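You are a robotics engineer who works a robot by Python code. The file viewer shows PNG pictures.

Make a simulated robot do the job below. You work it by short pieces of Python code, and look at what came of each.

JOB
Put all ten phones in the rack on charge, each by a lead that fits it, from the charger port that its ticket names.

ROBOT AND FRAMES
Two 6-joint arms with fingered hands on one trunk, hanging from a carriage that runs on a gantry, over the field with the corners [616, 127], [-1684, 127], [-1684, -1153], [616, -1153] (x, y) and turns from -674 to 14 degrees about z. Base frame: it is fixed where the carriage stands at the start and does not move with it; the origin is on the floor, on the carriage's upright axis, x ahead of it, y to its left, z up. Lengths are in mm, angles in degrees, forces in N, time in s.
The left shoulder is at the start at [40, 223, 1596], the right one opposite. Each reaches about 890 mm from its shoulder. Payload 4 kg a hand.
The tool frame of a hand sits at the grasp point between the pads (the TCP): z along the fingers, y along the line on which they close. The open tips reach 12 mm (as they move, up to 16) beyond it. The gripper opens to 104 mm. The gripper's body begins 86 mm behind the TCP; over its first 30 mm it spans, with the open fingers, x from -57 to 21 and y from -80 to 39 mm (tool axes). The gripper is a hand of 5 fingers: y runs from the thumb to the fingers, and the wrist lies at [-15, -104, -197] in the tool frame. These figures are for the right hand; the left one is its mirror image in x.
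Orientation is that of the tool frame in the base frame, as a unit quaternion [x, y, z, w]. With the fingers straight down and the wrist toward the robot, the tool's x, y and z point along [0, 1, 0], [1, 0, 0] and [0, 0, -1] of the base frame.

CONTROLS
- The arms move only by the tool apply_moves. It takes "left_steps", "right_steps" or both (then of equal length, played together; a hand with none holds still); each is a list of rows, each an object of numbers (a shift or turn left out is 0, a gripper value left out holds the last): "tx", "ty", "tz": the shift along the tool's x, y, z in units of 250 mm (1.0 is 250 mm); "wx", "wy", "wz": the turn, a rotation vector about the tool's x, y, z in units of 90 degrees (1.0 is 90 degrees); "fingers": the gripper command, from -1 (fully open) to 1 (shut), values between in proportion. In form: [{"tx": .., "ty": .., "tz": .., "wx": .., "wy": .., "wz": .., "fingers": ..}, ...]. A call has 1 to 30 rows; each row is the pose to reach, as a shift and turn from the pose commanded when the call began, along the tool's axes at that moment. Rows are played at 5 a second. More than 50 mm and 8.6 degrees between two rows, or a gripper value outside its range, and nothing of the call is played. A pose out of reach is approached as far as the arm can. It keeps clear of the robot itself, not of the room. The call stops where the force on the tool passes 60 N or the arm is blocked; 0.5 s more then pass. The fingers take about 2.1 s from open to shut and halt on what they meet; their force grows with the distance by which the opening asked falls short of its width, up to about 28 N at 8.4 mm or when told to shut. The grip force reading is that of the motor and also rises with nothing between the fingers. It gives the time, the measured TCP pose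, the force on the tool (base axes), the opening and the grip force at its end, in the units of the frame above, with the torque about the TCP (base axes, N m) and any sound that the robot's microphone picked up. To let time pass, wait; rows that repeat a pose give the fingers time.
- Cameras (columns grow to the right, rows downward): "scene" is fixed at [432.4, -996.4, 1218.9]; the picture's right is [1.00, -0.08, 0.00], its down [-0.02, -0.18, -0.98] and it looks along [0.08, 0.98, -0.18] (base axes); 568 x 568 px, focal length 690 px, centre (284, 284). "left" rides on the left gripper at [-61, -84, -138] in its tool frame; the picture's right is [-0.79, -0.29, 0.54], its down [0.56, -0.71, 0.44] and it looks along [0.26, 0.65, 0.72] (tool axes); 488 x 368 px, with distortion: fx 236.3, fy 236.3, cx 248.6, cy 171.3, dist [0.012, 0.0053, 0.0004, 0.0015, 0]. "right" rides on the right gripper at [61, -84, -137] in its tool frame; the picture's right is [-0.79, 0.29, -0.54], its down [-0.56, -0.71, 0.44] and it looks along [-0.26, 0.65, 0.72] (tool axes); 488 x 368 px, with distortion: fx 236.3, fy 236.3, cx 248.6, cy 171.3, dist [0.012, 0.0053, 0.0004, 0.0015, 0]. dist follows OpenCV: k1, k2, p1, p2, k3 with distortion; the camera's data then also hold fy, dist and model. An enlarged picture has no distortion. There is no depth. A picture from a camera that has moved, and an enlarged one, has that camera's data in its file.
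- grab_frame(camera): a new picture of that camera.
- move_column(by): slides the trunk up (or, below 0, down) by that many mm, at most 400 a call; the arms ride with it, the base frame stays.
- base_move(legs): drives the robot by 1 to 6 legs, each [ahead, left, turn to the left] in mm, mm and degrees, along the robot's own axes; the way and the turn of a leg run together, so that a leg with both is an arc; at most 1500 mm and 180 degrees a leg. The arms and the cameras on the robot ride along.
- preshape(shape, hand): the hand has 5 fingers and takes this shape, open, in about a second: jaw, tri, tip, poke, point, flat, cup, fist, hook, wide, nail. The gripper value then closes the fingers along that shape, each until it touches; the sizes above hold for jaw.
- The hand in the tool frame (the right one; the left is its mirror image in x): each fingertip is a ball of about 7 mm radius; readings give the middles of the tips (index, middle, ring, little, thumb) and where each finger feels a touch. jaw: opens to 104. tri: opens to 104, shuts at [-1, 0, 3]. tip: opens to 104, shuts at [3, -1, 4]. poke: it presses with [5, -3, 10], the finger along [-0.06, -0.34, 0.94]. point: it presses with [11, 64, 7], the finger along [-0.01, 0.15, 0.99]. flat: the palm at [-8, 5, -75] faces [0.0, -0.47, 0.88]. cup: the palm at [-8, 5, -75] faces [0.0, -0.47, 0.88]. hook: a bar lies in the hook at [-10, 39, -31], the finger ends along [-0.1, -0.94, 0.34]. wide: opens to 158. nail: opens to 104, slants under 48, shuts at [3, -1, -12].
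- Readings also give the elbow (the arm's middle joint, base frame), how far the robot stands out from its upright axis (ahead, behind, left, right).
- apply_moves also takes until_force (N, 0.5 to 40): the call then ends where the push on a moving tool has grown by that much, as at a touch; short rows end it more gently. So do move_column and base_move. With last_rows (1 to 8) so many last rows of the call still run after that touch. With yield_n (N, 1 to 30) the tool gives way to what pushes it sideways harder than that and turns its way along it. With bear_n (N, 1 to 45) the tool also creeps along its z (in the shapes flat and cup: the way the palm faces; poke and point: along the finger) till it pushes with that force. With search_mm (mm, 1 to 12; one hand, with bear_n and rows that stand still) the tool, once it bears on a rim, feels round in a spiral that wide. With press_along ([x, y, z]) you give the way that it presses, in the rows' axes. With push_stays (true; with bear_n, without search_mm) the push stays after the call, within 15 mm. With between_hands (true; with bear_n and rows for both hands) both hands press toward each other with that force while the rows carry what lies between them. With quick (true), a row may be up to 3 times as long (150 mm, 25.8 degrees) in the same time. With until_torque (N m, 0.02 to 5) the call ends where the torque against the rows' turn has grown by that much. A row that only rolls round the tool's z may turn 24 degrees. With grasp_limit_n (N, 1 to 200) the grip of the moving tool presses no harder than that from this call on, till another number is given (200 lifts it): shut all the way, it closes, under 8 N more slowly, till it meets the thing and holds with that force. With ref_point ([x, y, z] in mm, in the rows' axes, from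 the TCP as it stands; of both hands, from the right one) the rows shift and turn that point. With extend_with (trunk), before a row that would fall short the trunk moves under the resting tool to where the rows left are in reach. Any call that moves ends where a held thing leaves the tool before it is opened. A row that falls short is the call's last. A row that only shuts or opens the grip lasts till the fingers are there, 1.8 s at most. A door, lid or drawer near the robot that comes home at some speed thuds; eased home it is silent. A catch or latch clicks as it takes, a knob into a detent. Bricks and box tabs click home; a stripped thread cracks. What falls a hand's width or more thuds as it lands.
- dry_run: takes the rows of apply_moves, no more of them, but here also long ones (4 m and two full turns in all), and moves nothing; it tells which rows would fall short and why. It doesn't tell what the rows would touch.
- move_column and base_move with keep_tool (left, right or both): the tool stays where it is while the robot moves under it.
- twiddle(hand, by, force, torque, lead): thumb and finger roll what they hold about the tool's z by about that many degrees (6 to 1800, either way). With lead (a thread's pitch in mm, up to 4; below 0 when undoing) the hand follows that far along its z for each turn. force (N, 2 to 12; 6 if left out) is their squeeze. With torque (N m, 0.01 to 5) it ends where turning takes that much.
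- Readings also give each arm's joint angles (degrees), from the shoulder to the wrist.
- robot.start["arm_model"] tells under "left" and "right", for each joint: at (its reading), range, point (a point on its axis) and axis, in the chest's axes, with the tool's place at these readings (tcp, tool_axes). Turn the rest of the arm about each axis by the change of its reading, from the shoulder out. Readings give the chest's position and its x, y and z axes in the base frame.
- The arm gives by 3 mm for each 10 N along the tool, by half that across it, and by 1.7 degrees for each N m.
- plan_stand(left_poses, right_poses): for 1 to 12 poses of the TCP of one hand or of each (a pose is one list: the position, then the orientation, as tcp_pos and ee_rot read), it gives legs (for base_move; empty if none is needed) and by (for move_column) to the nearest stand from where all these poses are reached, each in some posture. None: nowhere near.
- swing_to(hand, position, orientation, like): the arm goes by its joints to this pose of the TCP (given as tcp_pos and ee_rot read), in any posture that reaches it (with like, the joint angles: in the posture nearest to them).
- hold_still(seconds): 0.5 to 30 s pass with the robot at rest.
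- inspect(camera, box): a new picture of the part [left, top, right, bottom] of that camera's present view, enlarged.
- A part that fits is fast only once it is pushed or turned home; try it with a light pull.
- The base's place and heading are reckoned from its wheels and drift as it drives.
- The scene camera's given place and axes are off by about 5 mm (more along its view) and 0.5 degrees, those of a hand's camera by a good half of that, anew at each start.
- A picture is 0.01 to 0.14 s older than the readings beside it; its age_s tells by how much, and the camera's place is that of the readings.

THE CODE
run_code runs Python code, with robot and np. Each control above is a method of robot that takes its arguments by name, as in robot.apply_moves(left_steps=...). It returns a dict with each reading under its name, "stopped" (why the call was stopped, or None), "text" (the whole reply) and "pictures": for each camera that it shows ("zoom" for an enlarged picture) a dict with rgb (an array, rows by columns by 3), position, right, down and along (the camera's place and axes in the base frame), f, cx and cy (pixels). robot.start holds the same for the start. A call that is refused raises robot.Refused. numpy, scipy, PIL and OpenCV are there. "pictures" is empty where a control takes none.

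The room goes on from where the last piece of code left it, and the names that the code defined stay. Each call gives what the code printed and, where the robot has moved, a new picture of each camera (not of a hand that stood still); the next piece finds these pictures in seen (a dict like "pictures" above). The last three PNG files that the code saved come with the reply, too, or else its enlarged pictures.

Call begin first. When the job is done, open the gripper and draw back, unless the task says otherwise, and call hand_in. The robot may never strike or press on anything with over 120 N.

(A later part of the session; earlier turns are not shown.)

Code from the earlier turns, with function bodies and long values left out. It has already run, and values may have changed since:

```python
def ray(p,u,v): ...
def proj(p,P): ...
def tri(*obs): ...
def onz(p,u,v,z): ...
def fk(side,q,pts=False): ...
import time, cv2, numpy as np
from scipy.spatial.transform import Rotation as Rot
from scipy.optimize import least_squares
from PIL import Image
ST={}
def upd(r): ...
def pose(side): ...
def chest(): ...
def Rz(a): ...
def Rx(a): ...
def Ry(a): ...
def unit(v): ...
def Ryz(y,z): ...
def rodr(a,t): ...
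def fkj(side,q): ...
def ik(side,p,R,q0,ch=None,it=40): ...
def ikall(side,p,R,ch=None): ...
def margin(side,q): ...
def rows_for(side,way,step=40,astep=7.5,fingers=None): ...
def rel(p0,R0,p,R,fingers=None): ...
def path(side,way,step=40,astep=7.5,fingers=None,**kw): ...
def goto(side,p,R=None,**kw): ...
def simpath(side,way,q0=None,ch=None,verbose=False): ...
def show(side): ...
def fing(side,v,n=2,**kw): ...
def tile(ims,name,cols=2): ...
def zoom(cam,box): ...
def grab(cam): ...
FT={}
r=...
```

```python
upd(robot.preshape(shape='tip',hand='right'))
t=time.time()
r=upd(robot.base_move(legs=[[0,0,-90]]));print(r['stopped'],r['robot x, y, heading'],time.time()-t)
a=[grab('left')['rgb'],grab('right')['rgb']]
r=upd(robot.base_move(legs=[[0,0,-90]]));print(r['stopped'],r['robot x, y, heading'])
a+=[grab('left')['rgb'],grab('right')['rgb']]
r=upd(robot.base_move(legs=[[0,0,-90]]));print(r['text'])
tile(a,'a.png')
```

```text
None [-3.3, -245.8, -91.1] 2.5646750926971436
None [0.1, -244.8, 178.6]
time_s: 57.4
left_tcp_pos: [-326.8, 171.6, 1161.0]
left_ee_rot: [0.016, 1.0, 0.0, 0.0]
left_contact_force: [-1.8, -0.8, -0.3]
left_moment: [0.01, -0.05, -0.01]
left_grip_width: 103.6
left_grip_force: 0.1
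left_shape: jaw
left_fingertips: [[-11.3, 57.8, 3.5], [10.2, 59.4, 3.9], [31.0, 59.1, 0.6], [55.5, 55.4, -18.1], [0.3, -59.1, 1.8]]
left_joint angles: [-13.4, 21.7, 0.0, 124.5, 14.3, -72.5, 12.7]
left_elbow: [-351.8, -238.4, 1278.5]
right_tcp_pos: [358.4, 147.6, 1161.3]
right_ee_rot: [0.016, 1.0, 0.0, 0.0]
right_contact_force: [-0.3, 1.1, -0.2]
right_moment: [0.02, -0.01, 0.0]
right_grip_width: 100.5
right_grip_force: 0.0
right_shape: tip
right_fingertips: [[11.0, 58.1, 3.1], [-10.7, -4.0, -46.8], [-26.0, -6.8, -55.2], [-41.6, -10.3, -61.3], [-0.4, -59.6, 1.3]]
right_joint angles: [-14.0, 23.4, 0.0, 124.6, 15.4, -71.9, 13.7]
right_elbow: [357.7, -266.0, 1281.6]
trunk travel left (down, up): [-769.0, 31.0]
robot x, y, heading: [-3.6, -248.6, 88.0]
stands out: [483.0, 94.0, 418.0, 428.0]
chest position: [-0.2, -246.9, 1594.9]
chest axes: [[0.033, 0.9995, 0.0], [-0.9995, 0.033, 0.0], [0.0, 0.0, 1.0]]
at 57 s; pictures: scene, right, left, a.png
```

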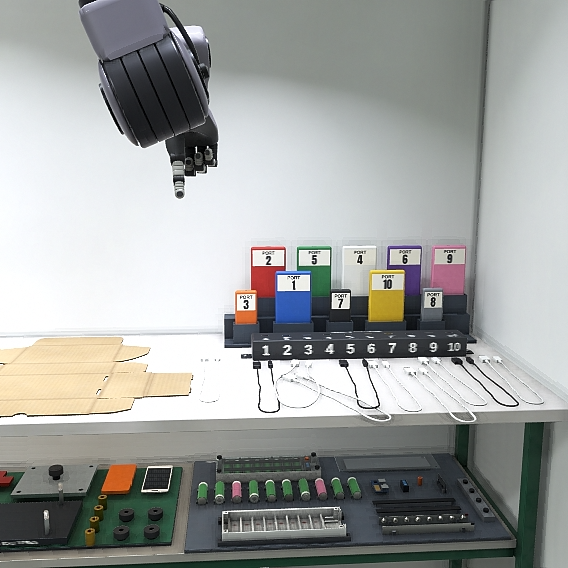

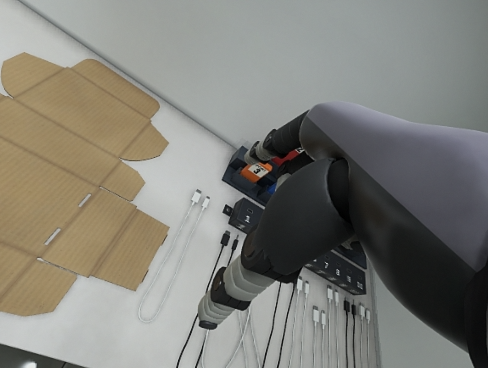

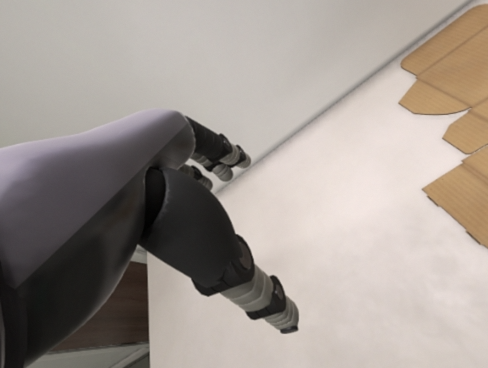

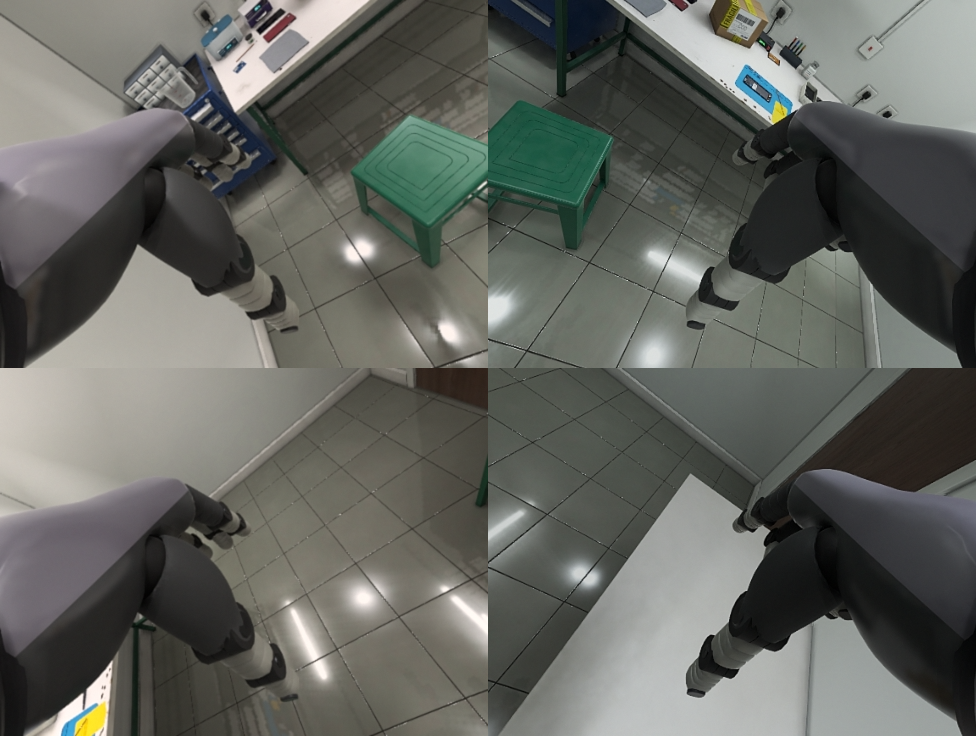

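```python
g=grab('right');p,R=pose('right')
CAM={'right':(R.T@(g['position']-p),R.T@np.c_[g['right'],g['down'],g['along']])}
g=grab('left');p,R=pose('left')
CAM['left']=(R.T@(g['position']-p),R.T@np.c_[g['right'],g['down'],g['along']])
print(CAM)
def drive(x,y,h=None,**kw):
    X,Y,H=ST['robot x, y, heading'];cp,cR=chest()
    d=cR.T@np.array([x-cp[0],y-cp[1],0])
    legs=[]
    if np.hypot(d[0],d[1])>2: legs.append([float(d[0]),float(d[1]),0])
    if h is not None and abs(h-H)>1: legs.append([0,0,float((h-H+180)%360-180)])
    if not legs: return
    r=upd(robot.base_move(legs=legs,**kw))
    if r['stopped']:print('DRIVE STOP',r['stopped'])
    return r
def column(z,**kw):
    d=z-chest()[0][2]
    if abs(d)>3:
        r=upd(robot.move_column(by=float(d),**kw))
        if r['stopped']:print('COL STOP',r['stopped'])
def lookpose(side,target,R,dist,uv=(140,170)):
    c,Rc=CAM[side];d=R@Rc@unit([(uv[0]-248.6)/236.3,(uv[1]-171.3)/236.3,1])
    return np.array(target)-d*dist-R@c,R
def zoomat(cam,P,half,g=None):
    g=g or grab(cam);u,v=proj(g,P);W,H=g['rgb'].shape[1],g['rgb'].shape[0];hh=half*H/W
    u=np.clip(u,half,W-half);v=np.clip(v,hh,H-hh)
    z=zoom(cam,[u-half,v-hh,u+half,v+hh]);z['tool']=pose(cam) if cam!='scene' else None
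    return z
drive(280,-130,90);print(ST['robot x, y, heading'])
Rtop=Rx(-25)@Ryz((0,1,0),(0,0,-1))
w=[lookpose('right',(600,400,900),Rtop,380)];print(w,simpath('right',w))
```

```text
{'right': (array([  60.74,  -84.19, -137.2 ]), array([[-0.79, -0.56, -0.26],
       [ 0.29, -0.71,  0.64],
       [-0.54,  0.44,  0.72]])), 'left': (array([ -62.79,  -83.23, -138.8 ]), array([[-0.79,  0.56,  0.26],
       [-0.29, -0.71,  0.65],
       [ 0.54,  0.44,  0.72]]))}
[284.0, -126.2, 90.0]
[(array([ 698.43,  397.66, 1117.65]), array([[-1.  ,  0.  ,  0.  ],
       [ 0.  ,  0.91, -0.42],
       [ 0.  , -0.42, -0.91]]))] {'q': array([ 27.,  18.,   0.,  73.,  18., -88.,  -5.]), 'margin': 27, 'err': np.float64(0.2), 'jump': 18, 'maxx': 713, 'maxy': 398, 'minz': 1278}
at 60 s; pictures: scene, right, left
```

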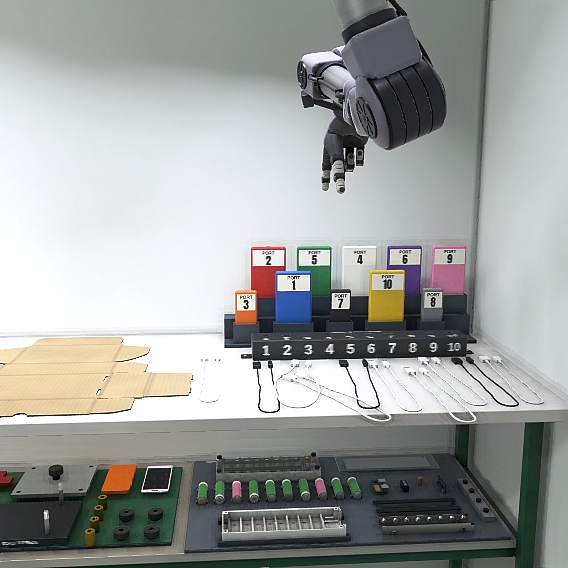

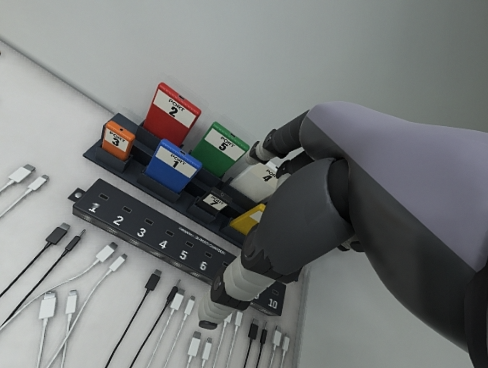

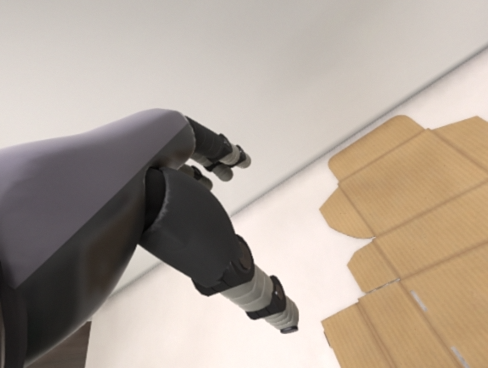

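```python
def ortho(pics,z,x0,x1,y0,y1,s=4,grid=10,gam=1):
    if isinstance(pics,dict):pics=[pics]
    W=int((x1-x0)*s);H=int((y1-y0)*s)
    X,Y=np.meshgrid(x0+(np.arange(W)+.5)/s,y1-(np.arange(H)+.5)/s)
    P=np.c_[X.ravel(),Y.ravel(),np.full(X.size,z)];out=np.zeros((H,W,3),np.uint8)
    for p in pics:
        uv=proj(p,P).astype(np.float32)-.5;u=uv[:,0].reshape(H,W);v=uv[:,1].reshape(H,W)
        im=cv2.remap(p['rgb'],u,v,cv2.INTER_CUBIC);h,w=p['rgb'].shape[:2]
        m=(u>1)&(v>1)&(u<w-2)&(v<h-2)&(((P-p['position'])@p['along']).reshape(H,W)>0);out[m]=im[m]
    if gam!=1: out=(255*(out/255.)**gam).astype(np.uint8)
    if grid:
        for x in np.arange(np.ceil(x0/grid)*grid,x1,grid):
            c=int((x-x0)*s);cv2.line(out,(c,0),(c,6),(255,255,0),1);cv2.line(out,(c,H-6),(c,H),(255,255,0),1)
            if grid*s>=36 or x%(grid*2)==0:cv2.putText(out,'%d'%x,(c-12,18),0,.38,(255,0,0),1,cv2.LINE_AA)
        for y in np.arange(np.ceil(y0/grid)*grid,y1,grid):
            c=int((y1-y)*s);cv2.line(out,(0,c),(6,c),(255,255,0),1);cv2.line(out,(W-6,c),(W,c),(255,255,0),1)
            cv2.putText(out,'%d'%y,(8,c+4),0,.38,(255,0,0),1,cv2.LINE_AA)
    return out
def save(im,n): Image.fromarray(im).save(n)
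def mosaic(cam,pts,half=41):
    g=grab(cam);g['tool']=pose(cam) if cam!='scene' else None
    return [g]+[zoomat(cam,P,half,g) for P in pts]
t=time.time()
path('right',[lookpose('right',(560,440,900),Rtop,370)]);show('right');print(time.time()-t)
M1=mosaic('right',[(470,435,937),(570,440,975),(660,435,937),(520,500,1010),(620,500,1010),(505,355,855),(545,355,855),(600,355,855)]);print(time.time()-t)
tile([m['rgb'] for m in M1],'a.png',3)
```

```text
right [ 657.3  436.1 1104.6] y [-0.    0.9  -0.43] z [-0.   -0.43 -0.9 ] F [-0.6, -0.4, 0.1] w 100.5 gf 0.1 q [33.7, 11.5, 0.0, 60.8, 10.9, -83.5, -5.7]
1.2745928764343262
5.69814133644104
at 61 s; pictures: scene, right, a.png
```

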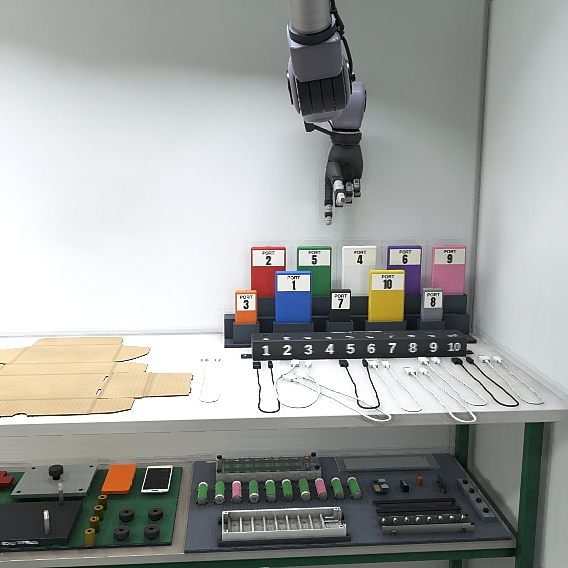

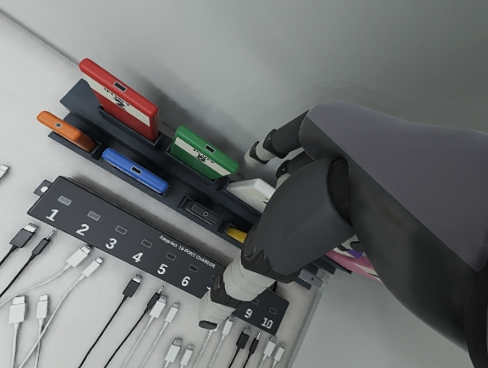

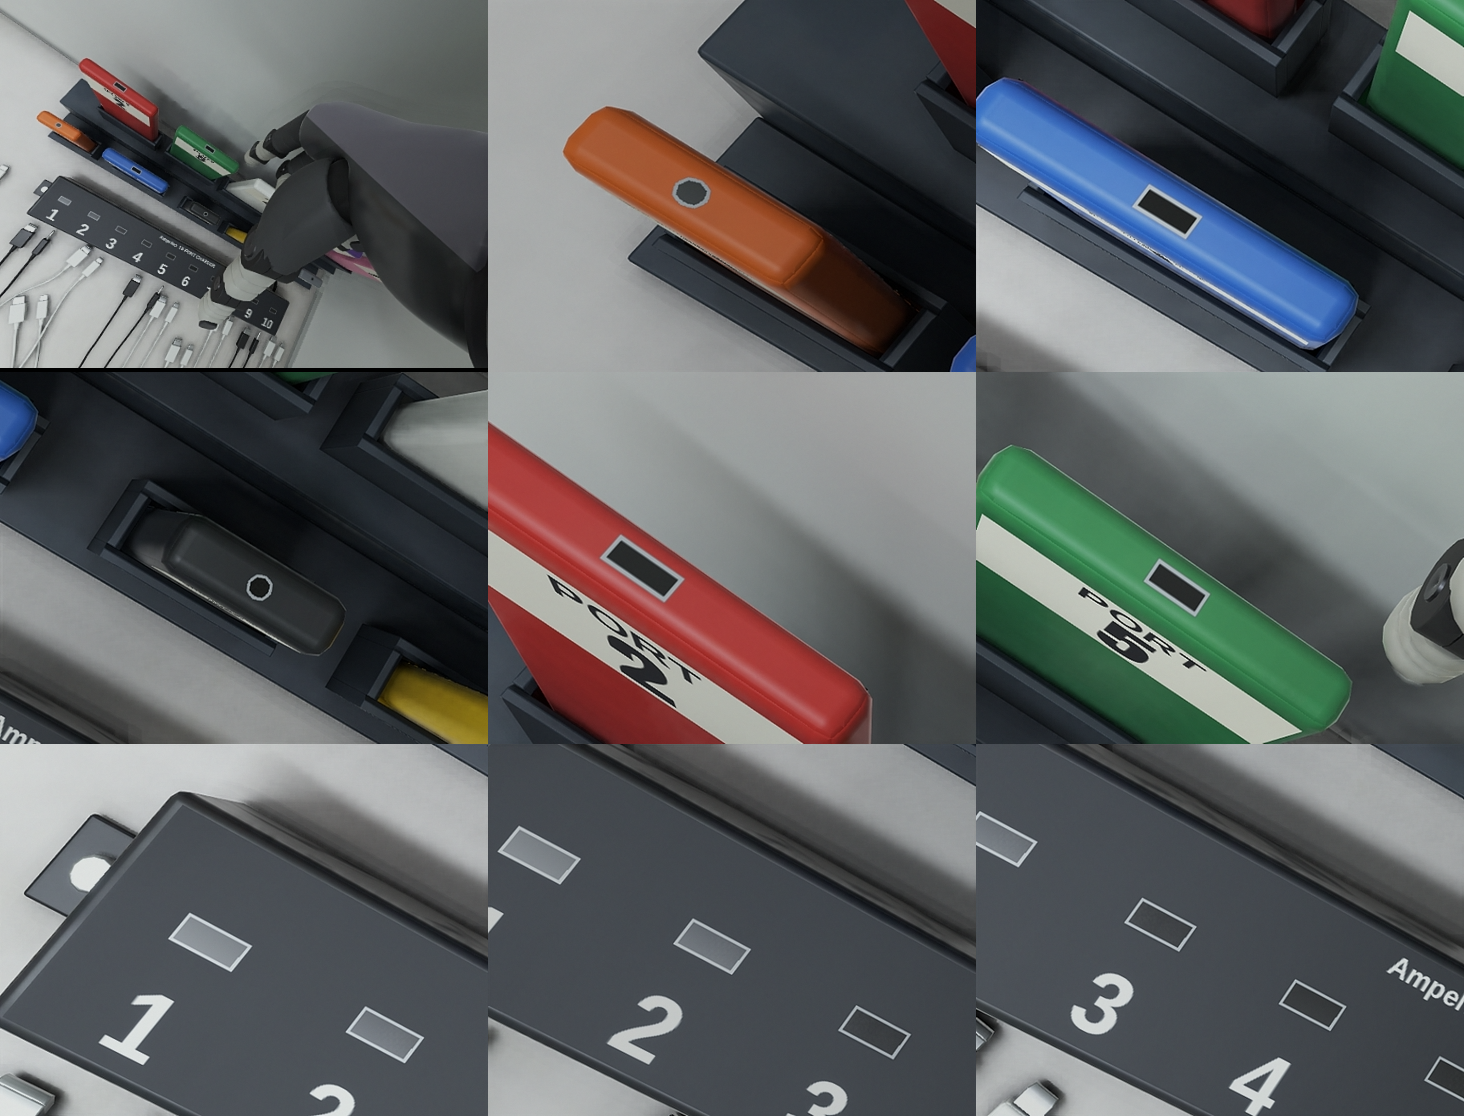

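```python
def findrim(p,P0,w,h,rng=9,s=10,rnd=False,t=.7):
    x,y,z=P0;hw=w/2+2+rng;hh=h/2+2+rng
    im=ortho(p,z,x-hw,x+hw,y-hh,y+hh,s,grid=0).min(2).astype(np.float32)
    tw=int((w+2)*s)|1;th=int((h+2)*s)|1
    X,Y=np.meshgrid((np.arange(tw)-tw//2)/s,(np.arange(th)-th//2)/s)
    d=np.hypot(X,Y)-w/2 if rnd else np.maximum(abs(X)-w/2,abs(Y)-h/2)
    T=np.exp(-(d/(t*.6))**2).astype(np.float32)
    c=cv2.matchTemplate(im,T,cv2.TM_CCOEFF_NORMED);_,mx,_,(i,j)=cv2.minMaxLoc(c)
    return np.array([x-hw+(i+tw/2)/s,y+hh-(j+th/2)/s,z]),mx
save(ortho(M1,855,480,640,320,400,7),'a.png')
save(ortho(M1[:3],975,530,620,415,465,10),'b.png')
save(ortho([M1[0],M1[4],M1[5]],1010,490,660,480,530,7),'c.png')
```

```text
at 61 s; pictures: a.png, b.png, c.png
```

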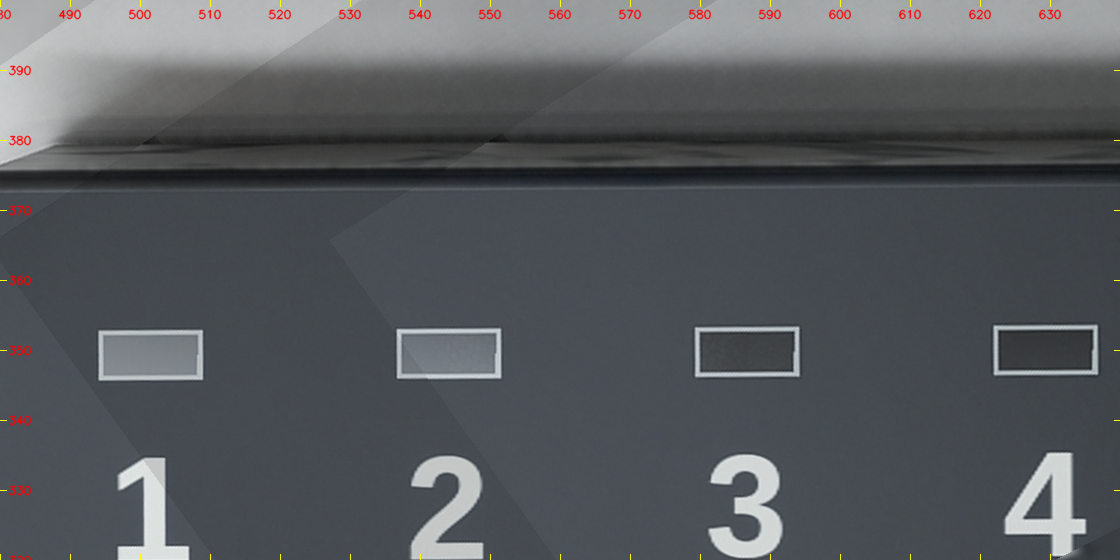

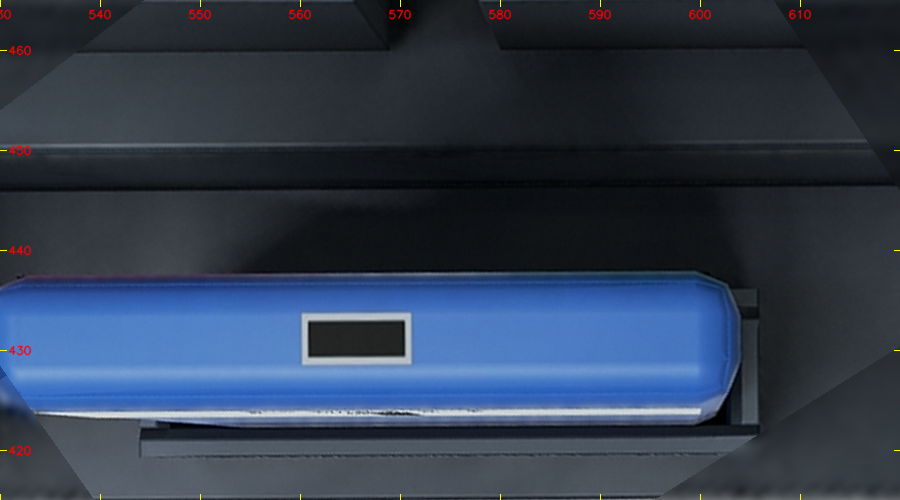

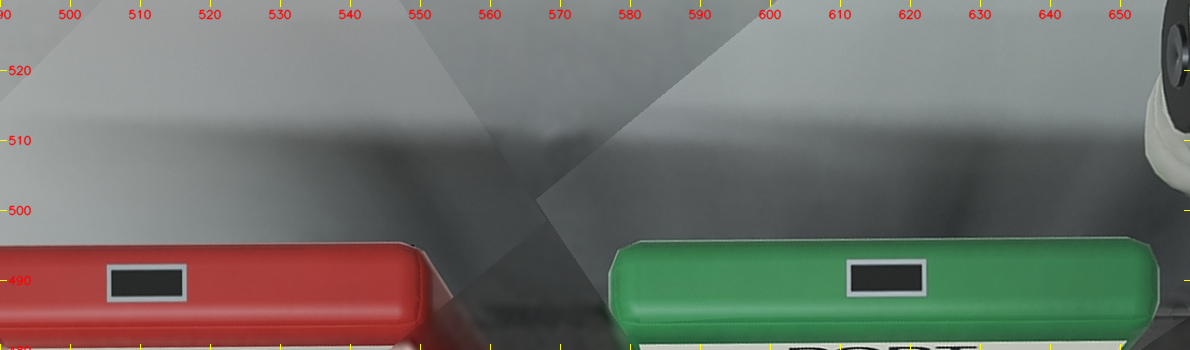

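```python
PT={'p%d'%(i+1):np.array([501.5+42.6*i,349.3+.25*i,855.]) for i in range(10)}
PT.update(f3=np.array([470,430,937.]),f1=np.array([565.5,431,975.]),f7=np.array([665,432,937.]),f10=np.array([765,432,975.]),f8=np.array([865,433,937.]),
 f2=np.array([511,489.5,1010.]),f5=np.array([616.5,490.3,1010.]),f4=np.array([718,491,1010.]),f6=np.array([820,491,1010.]),f9=np.array([920,492,1010.]))
def rimspec(n):
    if n[0]=='p':return dict(w=14.2,h=6.6)
    if n in('f3','f7','f8'):return dict(w=5.2,h=5.2,rnd=True)
    return dict(w=10.2,h=4.5)
FREE=np.array([(15,15),(470,15),(470,110),(320,85),(235,130),(230,215),(185,290),(185,355),(15,355)],np.int32)
OBS=[]
def observe(names,stand,rng=12,side='right',minsc=.55):
    g=grab(side);tp=pose(side);out=[]
    for n in names:
        u,v=proj(g,PT[n])
        if cv2.pointPolygonTest(FREE,(float(u),float(v)),False)<0:continue
        z=zoomat(side,PT[n],41,g);X,sc=findrim(z,PT[n],rng=rng,**rimspec(n))
        out.append((n,X.round(1).tolist(),round(sc,2)))
        if sc>minsc:OBS.append(dict(n=n,uv=proj(z,X),pic={k:v for k,v in z.items() if k!='rgb'},tool=tp,stand=stand,sc=sc,side=side))
    return out
L=['p1','p2','p3','p4','p5','f3','f1','f7','f2','f5','f4']
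print(observe(L,0))
Rd=Ryz((0,1,0),(0,0,-1))
views=[lookpose('right',(560,420,900),Rd,380),lookpose('right',(580,420,900),Rz(45)@Rx(10)@Rd,400),lookpose('right',(600,420,900),Rz(-45)@Rd,400)]
for w in views: print(w[0],simpath('right',[w]))
```

```text
[('p1', [501.4, 349.2, 855.0], 0.67), ('p2', [544.2, 349.5, 855.0], 0.79), ('p3', [586.8, 349.8, 855.0], 0.93), ('p4', [629.4, 350.0, 855.0], 0.94), ('p5', [672.0, 350.2, 855.0], 0.94), ('f3', [465.6, 430.4, 937.0], 0.94), ('f1', [565.6, 431.1, 975.0], 0.9), ('f7', [666.8, 431.6, 937.0], 0.91), ('f2', [511.0, 489.5, 1010.0], 0.81), ('f5', [616.6, 490.3, 1010.0], 0.81)]
[ 658.43  325.89 1096.27] {'q': array([ -6.,  21.,   0., 105.,  17., -61.,   6.]), 'margin': 33, 'err': np.float64(0.2), 'jump': 16, 'maxx': 673, 'maxy': 391, 'minz': 1250}
[ 749.33  392.68 1092.6 ] {'q': array([ 19.,  38.,   0.,  65.,  79., -67., -70.]), 'margin': 34, 'err': np.float64(0.1), 'jump': 12, 'maxx': 857, 'maxy': 421, 'minz': 1231}
[ 597.82  275.82 1113.82] {'q': array([ -9.,  -6.,   0., 110., -31., -74.,  44.]), 'margin': 17, 'err': np.float64(0.1), 'jump': 13, 'maxx': 659, 'maxy': 403, 'minz': 1243}
at 61 s; pictures: 088_zoom.png, 089_zoom.png, 090_zoom.png
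```

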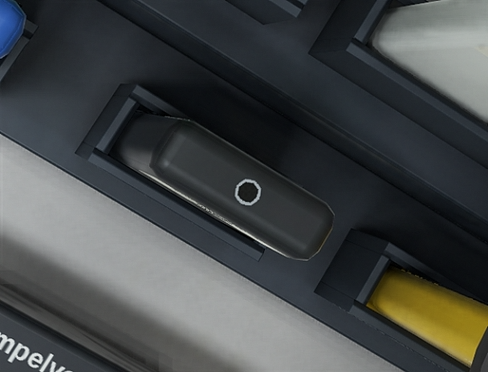

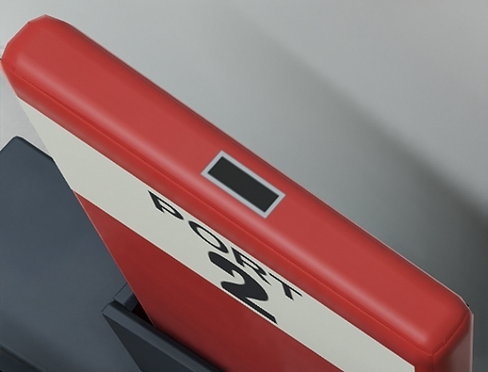

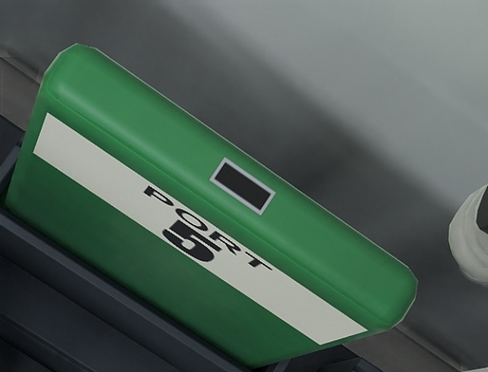

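```python
ALL=list(PT)
views+= [(np.array([720,250,1080.]),Rz(-20)@Rd),(np.array([830,400,1100.]),Rtop),(np.array([850,330,1100.]),Rz(-40)@Rx(-10)@Rd),(np.array([860,380,1110.]),Rz(-70)@Rx(-15)@Rd),(np.array([700,330,1100.]),Rz(-80)@Rx(-15)@Rd)]
for w in views:
    s=simpath('right',[w])
    if s['err']>1 or s['maxx']>900: print('skip',w[0],s);continue
    path('right',[w]);print(pose('right')[0],observe(ALL,0))
```

```text
[ 659.2  327.8 1097.3] [('p1', [500.0, 353.8, 855.0], 0.93), ('p2', [542.6, 354.1, 855.0], 0.92), ('p3', [585.4, 354.4, 855.0], 0.93), ('p4', [628.2, 354.5, 855.0], 0.93), ('p5', [671.0, 354.8, 855.0], 0.94), ('p6', [713.9, 355.2, 855.0], 0.94), ('f3', [464.0, 433.2, 937.0], 0.93), ('f1', [564.2, 435.8, 975.0], 0.95), ('f7', [665.6, 434.8, 937.0], 0.93), ('f2', [508.6, 499.5, 1010.0], 0.65), ('f5', [615.6, 500.5, 1010.0], 0.62)]
[ 748.2  392.  1091.8] [('p1', [498.8, 351.2, 855.0], 0.92), ('p2', [541.2, 351.4, 855.0], 0.93), ('p3', [583.6, 351.8, 855.0], 0.93), ('p4', [626.2, 351.8, 855.0], 0.93), ('p5', [668.6, 352.2, 855.0], 0.93), ('p6', [711.2, 352.4, 855.0], 0.93), ('p7', [754.0, 352.6, 855.0], 0.92), ('f3', [465.2, 430.2, 937.0], 0.93), ('f1', [562.8, 432.2, 975.0], 0.96), ('f7', [665.0, 431.6, 937.0], 0.94), ('f2', [498.0, 499.4, 1010.0], 0.6), ('f5', [603.6, 500.4, 1010.0], 0.71)]
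[ 597.1  275.7 1115.8] [('p1', [501.6, 351.6, 855.0], 0.93), ('p2', [544.2, 351.8, 855.0], 0.93), ('p3', [586.8, 351.8, 855.0], 0.94), ('p4', [629.6, 352.0, 855.0], 0.94), ('p5', [672.3, 352.2, 855.0], 0.94), ('p6', [715.0, 352.4, 855.0], 0.94), ('p7', [757.8, 352.6, 855.0], 0.94), ('f3', [465.0, 431.4, 937.0], 0.92), ('f1', [566.0, 433.3, 975.0], 0.95), ('f7', [666.2, 432.2, 937.0], 0.94), ('f2', [515.9, 499.3, 1010.0], 0.82), ('f5', [622.0, 499.9, 1010.0], 0.81), ('f4', [727.0, 500.3, 1010.0], 0.37), ('f6', [833.0, 501.0, 1010.0], 0.6)]
[ 719.9  249.  1079.8] [('p2', [542.8, 354.1, 855.0], 0.93), ('p3', [585.4, 354.4, 855.0], 0.93), ('p4', [628.2, 354.6, 855.0], 0.94), ('p5', [670.9, 354.8, 855.0], 0.94), ('p6', [713.8, 355.1, 855.0], 0.94), ('p7', [756.6, 355.2, 855.0], 0.95), ('p8', [799.4, 355.4, 855.0], 0.95), ('f1', [564.4, 435.8, 975.0], 0.95), ('f7', [666.0, 434.2, 937.0], 0.94), ('f10', [768.2, 437.2, 975.0], 0.9), ('f5', [628.8, 503.3, 1010.0], 0.37), ('f4', [706.6, 502.3, 1010.0], 0.34), ('f6', [831.2, 486.4, 1010.0], 0.3)]
[ 829.8  402.7 1101.2] [('p4', [625.7, 350.4, 855.0], 0.87), ('p5', [668.2, 350.7, 855.0], 0.93), ('p6', [710.9, 351.0, 855.0], 0.94), ('p7', [753.6, 351.2, 855.0], 0.93), ('p8', [796.2, 351.5, 855.0], 0.93), ('p9', [838.8, 351.8, 855.0], 0.93), ('p10', [881.6, 352.0, 855.0], 0.92), ('f7', [664.4, 431.4, 937.0], 0.9), ('f10', [764.9, 432.5, 975.0], 0.91), ('f4', [712.4, 492.6, 1010.0], 0.34)]
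[ 850.5  329.  1100.1] [('p6', [711.2, 352.1, 855.0], 0.93), ('p7', [754.0, 352.4, 855.0], 0.93), ('p8', [796.8, 352.6, 855.0], 0.93), ('p9', [839.4, 353.0, 855.0], 0.93), ('p10', [882.2, 353.2, 855.0], 0.93), ('f10', [765.6, 434.1, 975.0], 0.93), ('f8', [866.4, 433.6, 937.0], 0.51), ('f4', [713.0, 497.4, 1010.0], 0.36), ('f6', [818.2, 498.2, 1010.0], 0.78), ('f9', [924.4, 498.9, 1010.0], 0.56)]
[ 861.6  379.4 1108. ] [('p5', [669.6, 349.7, 855.0], 0.7), ('p6', [712.0, 349.8, 855.0], 0.8), ('p7', [754.6, 350.0, 855.0], 0.91), ('p8', [797.2, 350.4, 855.0], 0.92), ('p9', [839.8, 350.8, 855.0], 0.93), ('p10', [882.4, 351.0, 855.0], 0.92), ('f10', [766.4, 431.6, 975.0], 0.89), ('f8', [867.0, 432.2, 937.0], 0.52), ('f6', [817.4, 490.5, 1010.0], 0.8), ('f9', [922.8, 491.2, 1010.0], 0.57)]
[ 700.1  332.2 1099.9] [('p2', [543.6, 350.5, 855.0], 0.9), ('p3', [586.4, 350.7, 855.0], 0.93), ('p4', [629.2, 350.7, 855.0], 0.94), ('p5', [671.8, 350.8, 855.0], 0.93), ('p6', [714.8, 350.9, 855.0], 0.94), ('p7', [757.4, 351.0, 855.0], 0.93), ('p8', [800.1, 351.2, 855.0], 0.94), ('p9', [842.7, 351.2, 855.0], 0.93), ('f7', [667.6, 432.2, 937.0], 0.91), ('f10', [769.4, 432.9, 975.0], 0.94), ('f8', [868.8, 432.6, 937.0], 0.62), ('f4', [722.9, 493.7, 1010.0], 0.33), ('f6', [828.0, 493.8, 1010.0], 0.78), ('f9', [932.6, 493.9, 1010.0], 0.53)]
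at 75 s; pictures: scene, right, 198_zoom.png, 199_zoom.png, 200_zoom.png
```

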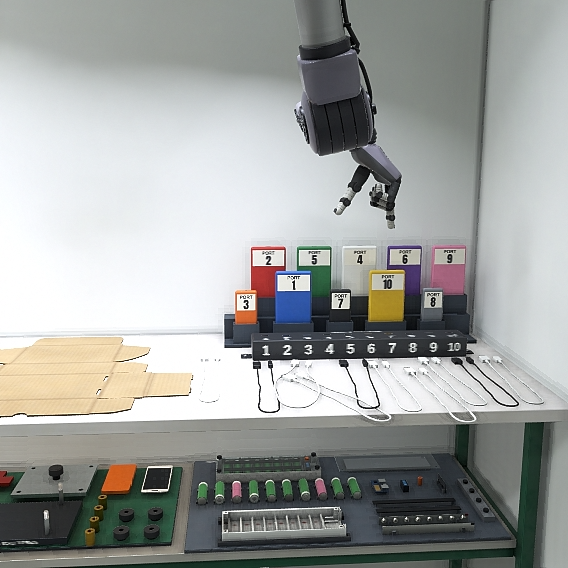

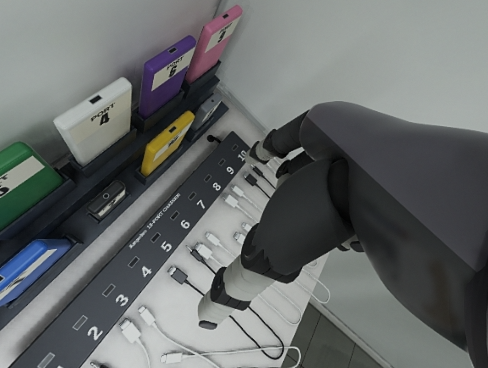

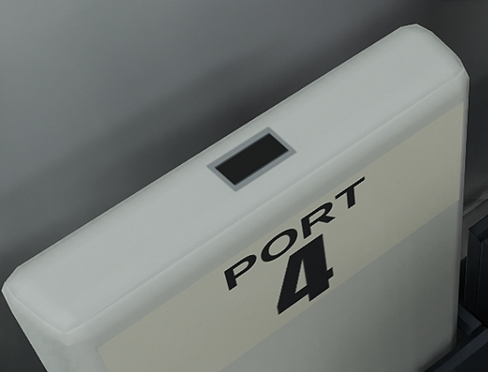

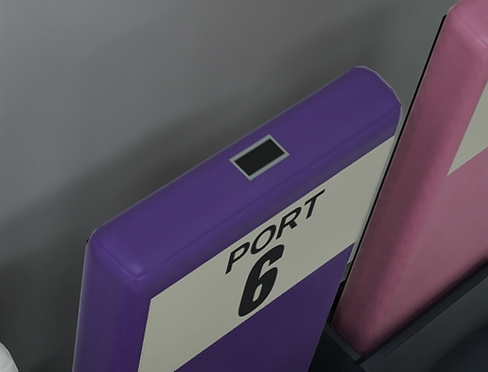

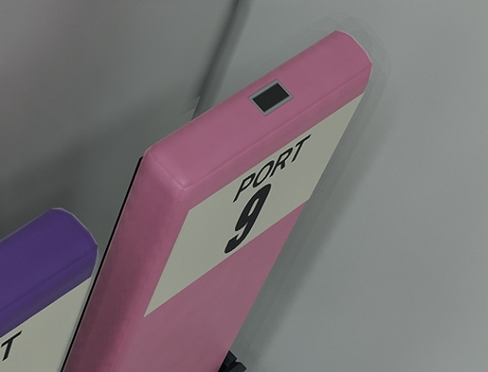

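```python
def corr(p,side='right',cal=None):
    cal=CAL[side] if cal is None else cal
    Rc=np.c_[p['right'],p['down'],p['along']];q=dict(p)
    q['position']=np.array(p['position'])+Rc@cal[:3];R2=Rc@Rot.from_rotvec(np.radians(cal[3:6])).as_matrix()
    q['right'],q['down'],q['along']=R2.T;return q
def BA(obs,verbose=True):
    names=sorted({o['n'] for o in obs});names=[n for n in names if sum(o['n']==n for o in obs)>1];obs=[o for o in obs if o['n'] in names]
    x0=np.r_[np.zeros(6),np.concatenate([PT[n] for n in names])]
    def res(x):
        r=[]
        for o in obs:
            p=corr(o['pic'],cal=x[:6]);X=x[6+3*names.index(o['n']):][:3]
            r.append((proj(p,X)-o['uv'])/p['f']*np.linalg.norm(X-p['position']))
        return np.r_[np.concatenate(r),x[:3]/3*.4,x[3:6]/.3*.4]
    s=least_squares(res,x0,loss='soft_l1',f_scale=.5);r=res(s.x)[:-6].reshape(-1,2)
    if verbose:
        print('cal',s.x[:6],'rms',np.sqrt(np.median((r**2).sum(1))))
        for i,n in enumerate(names):print(n,s.x[6+3*i:9+3*i],np.array([np.hypot(*r[k]) for k,o in enumerate(obs) if o['n']==n]).round(1))
    return s.x[:6],{n:s.x[6+3*i:9+3*i] for i,n in enumerate(names)}
cal,pts=BA(OBS)
```

```text
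cal [-1.17  2.54 -0.08  0.14  0.23  0.28] rms 0.5919478697282006
f1 [566.4  430.6  978.23] [0.9 1.5 0.8 1.4 0.8]
f10 [766.13 430.67 979.9 ] [0.2 0.4 0.7 0.4 0.2]
f2 [ 515.23  486.37 1021.21] [1.4 1.4 0.9 0.3]
f3 [465.7  431.05 936.8 ] [1.8 2.  0.2 0.8]
f5 [ 616.15  486.15 1021.71] [0.9 0.7 0.3 0.5]
f6 [ 815.49  485.69 1024.26] [1.  0.5 0.3 0.9]
f7 [666.47 430.62 939.14] [0.7 1.4 1.  1.2 0.5 0.4 0.5]
f9 [ 914.14  485.47 1025.73] [0. 0.]
p1 [502.21 351.16 858.81] [1.9 1.9 0.1 1.4]
p10 [880.05 351.58 862.29] [0.1 0.1 0.2]
p2 [544.89 351.02 860.13] [1.2 1.8 0.4 1.9 0.6 0.1]
p3 [586.91 351.04 860.3 ] [1.1 1.7 0.4 1.9 0.5 0.2]
p4 [628.92 350.9  860.82] [0.8 1.7 0.5 1.8 0.5 0.2 0.2]
p5 [671.   350.93 860.48] [0.8 1.9 0.1 1.5 0.6 0.7 0.8 0.3]
p6 [712.79 351.1  860.84] [1.7 0.3 1.4 0.5 0.3 0.7 0.7 0.6]
p7 [754.74 350.99 860.77] [0.2 1.2 0.6 0.5 0.6 0.4 0.6]
p8 [796.59 351.18 861.88] [0.2 0.4 0.4 0.3 0.6]
p9 [838.24 351.34 862.52] [0.3 0.3 0.4 0.9]
at 75 s; pictures: none, as the robot has not moved
```

```python
CAL={'right':cal,'left':np.zeros(6)}
for i in range(10):PT['p%d'%(i+1)]=np.array([502.7+42*i,351.1,860.6])
for n,x in dict(f3=466,f7=666.3,f8=865.5).items():PT[n]=np.array([x,430.7,938.8])
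for n,x in dict(f1=566.3,f10=766).items():PT[n]=np.array([x,430.7,979])
for n,x in dict(f2=515.7,f5=616,f4=716,f6=815.6,f9=915).items():PT[n]=np.array([x,486,1023.])
_grab=grab;_zoom=zoom
def grab(cam):
    g=_grab(cam);return corr(g,cam) if cam in CAL else g
def zoom(cam,box):
    g=_zoom(cam,box);return corr(g,cam) if cam in CAL else g
ims={}
def socks(names):
    g=grab('right')
    for n in names:
        z=zoomat('right',PT[n],41,g);x,y,zz=PT[n];im=ortho(z,zz,x-12,x+12,y-8,y+8,14,grid=0);cv2.putText(im,n,(4,20),0,.7,(255,255,0),2);ims[n]=im
path('right',[(np.array([861,400,1108.]),Rz(-70)@Rx(-15)@Rd)]);robot.hold_still(seconds=.5);socks(['f6','f9','f8','f10'])
path('right',[(np.array([760,436,1105.]),Rtop)]);robot.hold_still(seconds=.5);socks(['f4','f5','f7','f1'])
path('right',[(np.array([660,436,1105.]),Rtop)]);robot.hold_still(seconds=.5);socks(['f2','f3'])
tile([ims[n] for n in['f2','f5','f4','f6','f9','f1','f10','f3','f7','f8']],'a.png',4)
path('right',[(np.array([660,300,1100.]),Rtop),lookpose('right',(500,240,820),Rtop,330)]);robot.hold_still(seconds=.5);show('right')
M2=mosaic('right',[(390,320,822),(500,280,822),(565,280,822),(555,200,822)])
tile([m['rgb'] for m in M2[1:]],'b.png')
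save(ortho(M2[0],822,330,800,-30,400,2,grid=20),'c.png')
```

```text
right [594.2 242.7 990. ] y [ 0.    0.91 -0.42] z [ 0.   -0.42 -0.91] F [0.6, 0.4, -0.6] w 100.5 gf 0.1 q [-3.4, 6.3, 0.0, 91.8, 6.2, -76.3, 0.3]
at 85 s; pictures: scene, right, a.png, b.png, c.png
```

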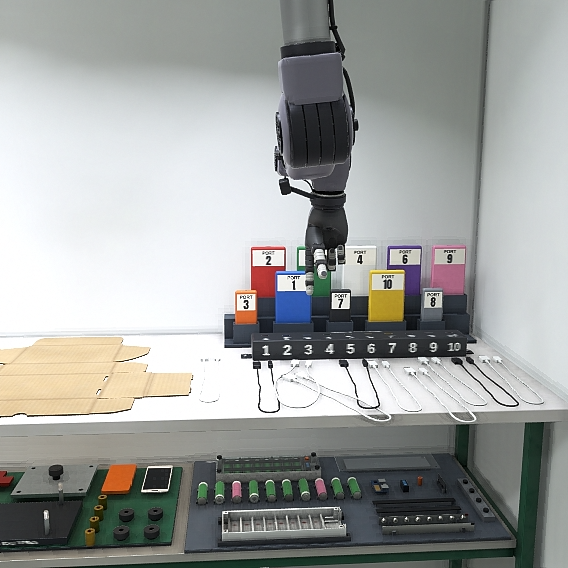

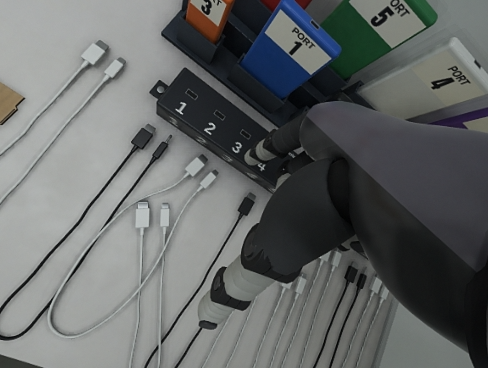

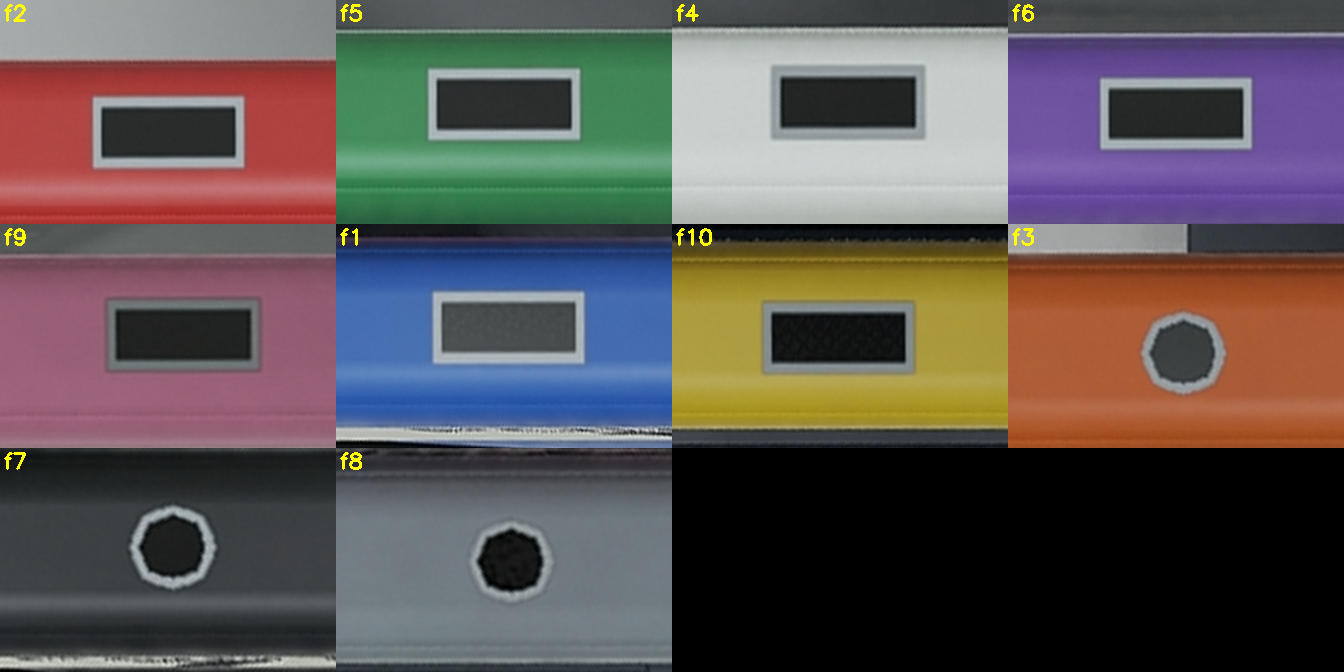

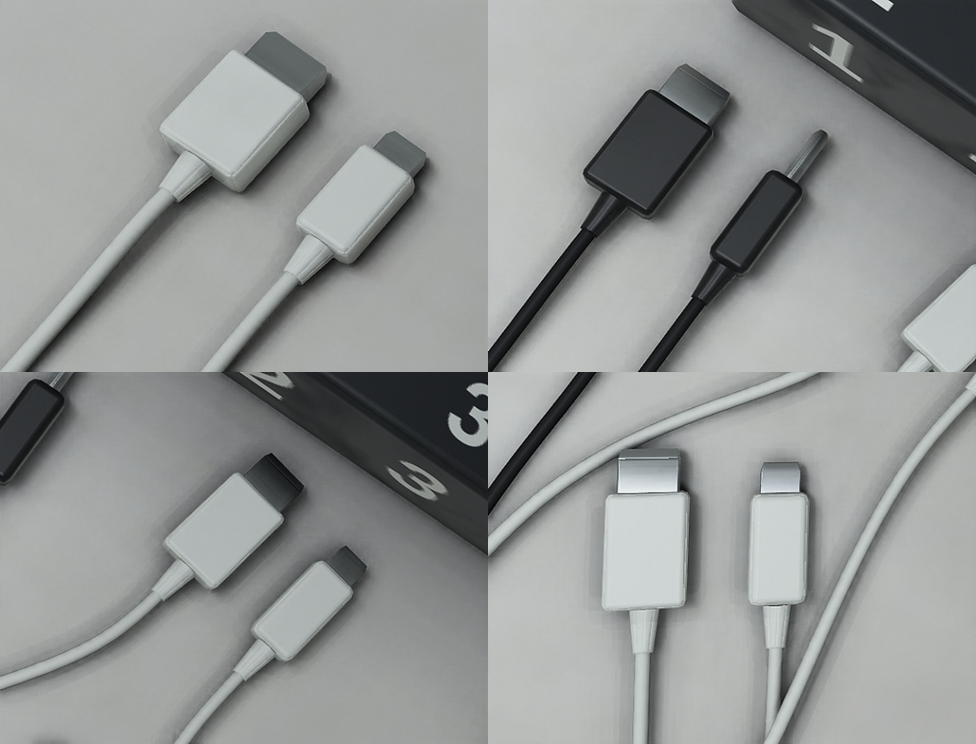

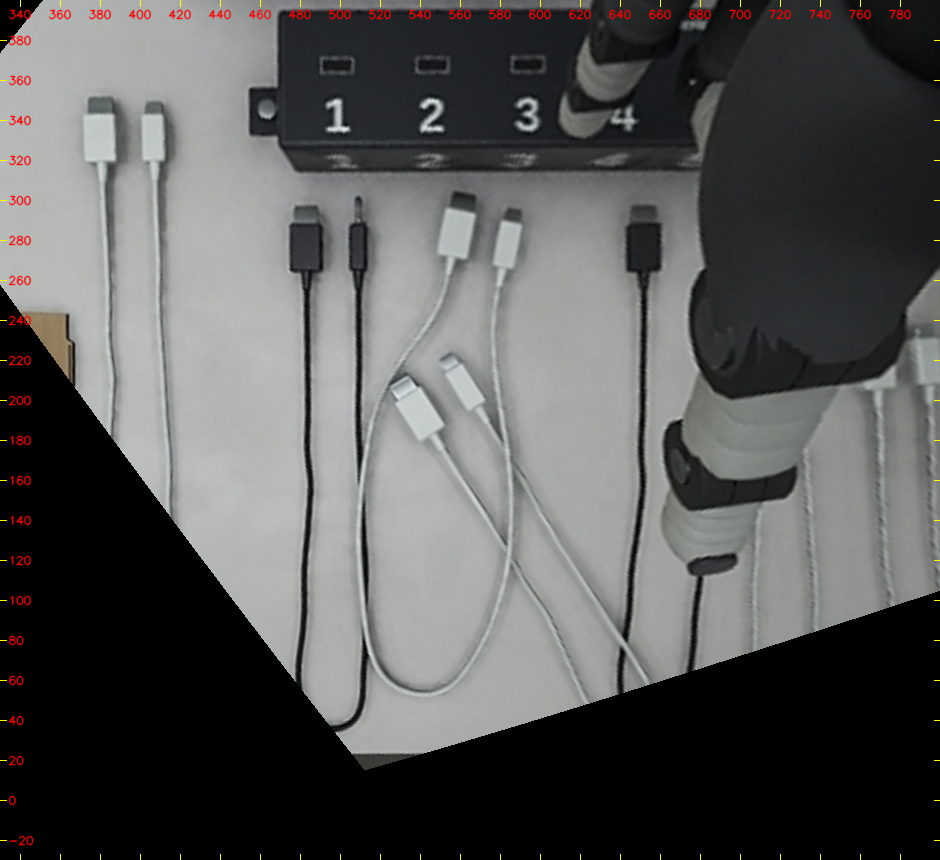

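```python
save(ortho([M2[0],M2[2],M2[3]],826,465,605,250,310,9),'a.png')
path('right',[lookpose('right',(780,200,820),Rz(-30)@Rtop,380)]);robot.hold_still(seconds=.5);show('right')
M3=mosaic('right',[(665,280,822),(720,280,822),(780,220,822),(820,280,822),(880,280,822),(930,280,822)])
save(ortho(M3[0],822,540,1000,-60,400,2,grid=20),'b.png')
save(ortho(M3,826,630,970,190,320,4,grid=10),'c.png')
```

```text
right [ 861.   144.5 1036.4] y [ 0.45  0.78 -0.43] z [-0.22 -0.37 -0.9 ] F [0.1, -0.7, -0.9] w 100.5 gf 0.1 q [-25.8, 54.1, 0.0, 90.6, 46.6, -54.7, 34.4]
at 87 s; pictures: scene, right, a.png, b.png, c.png
```

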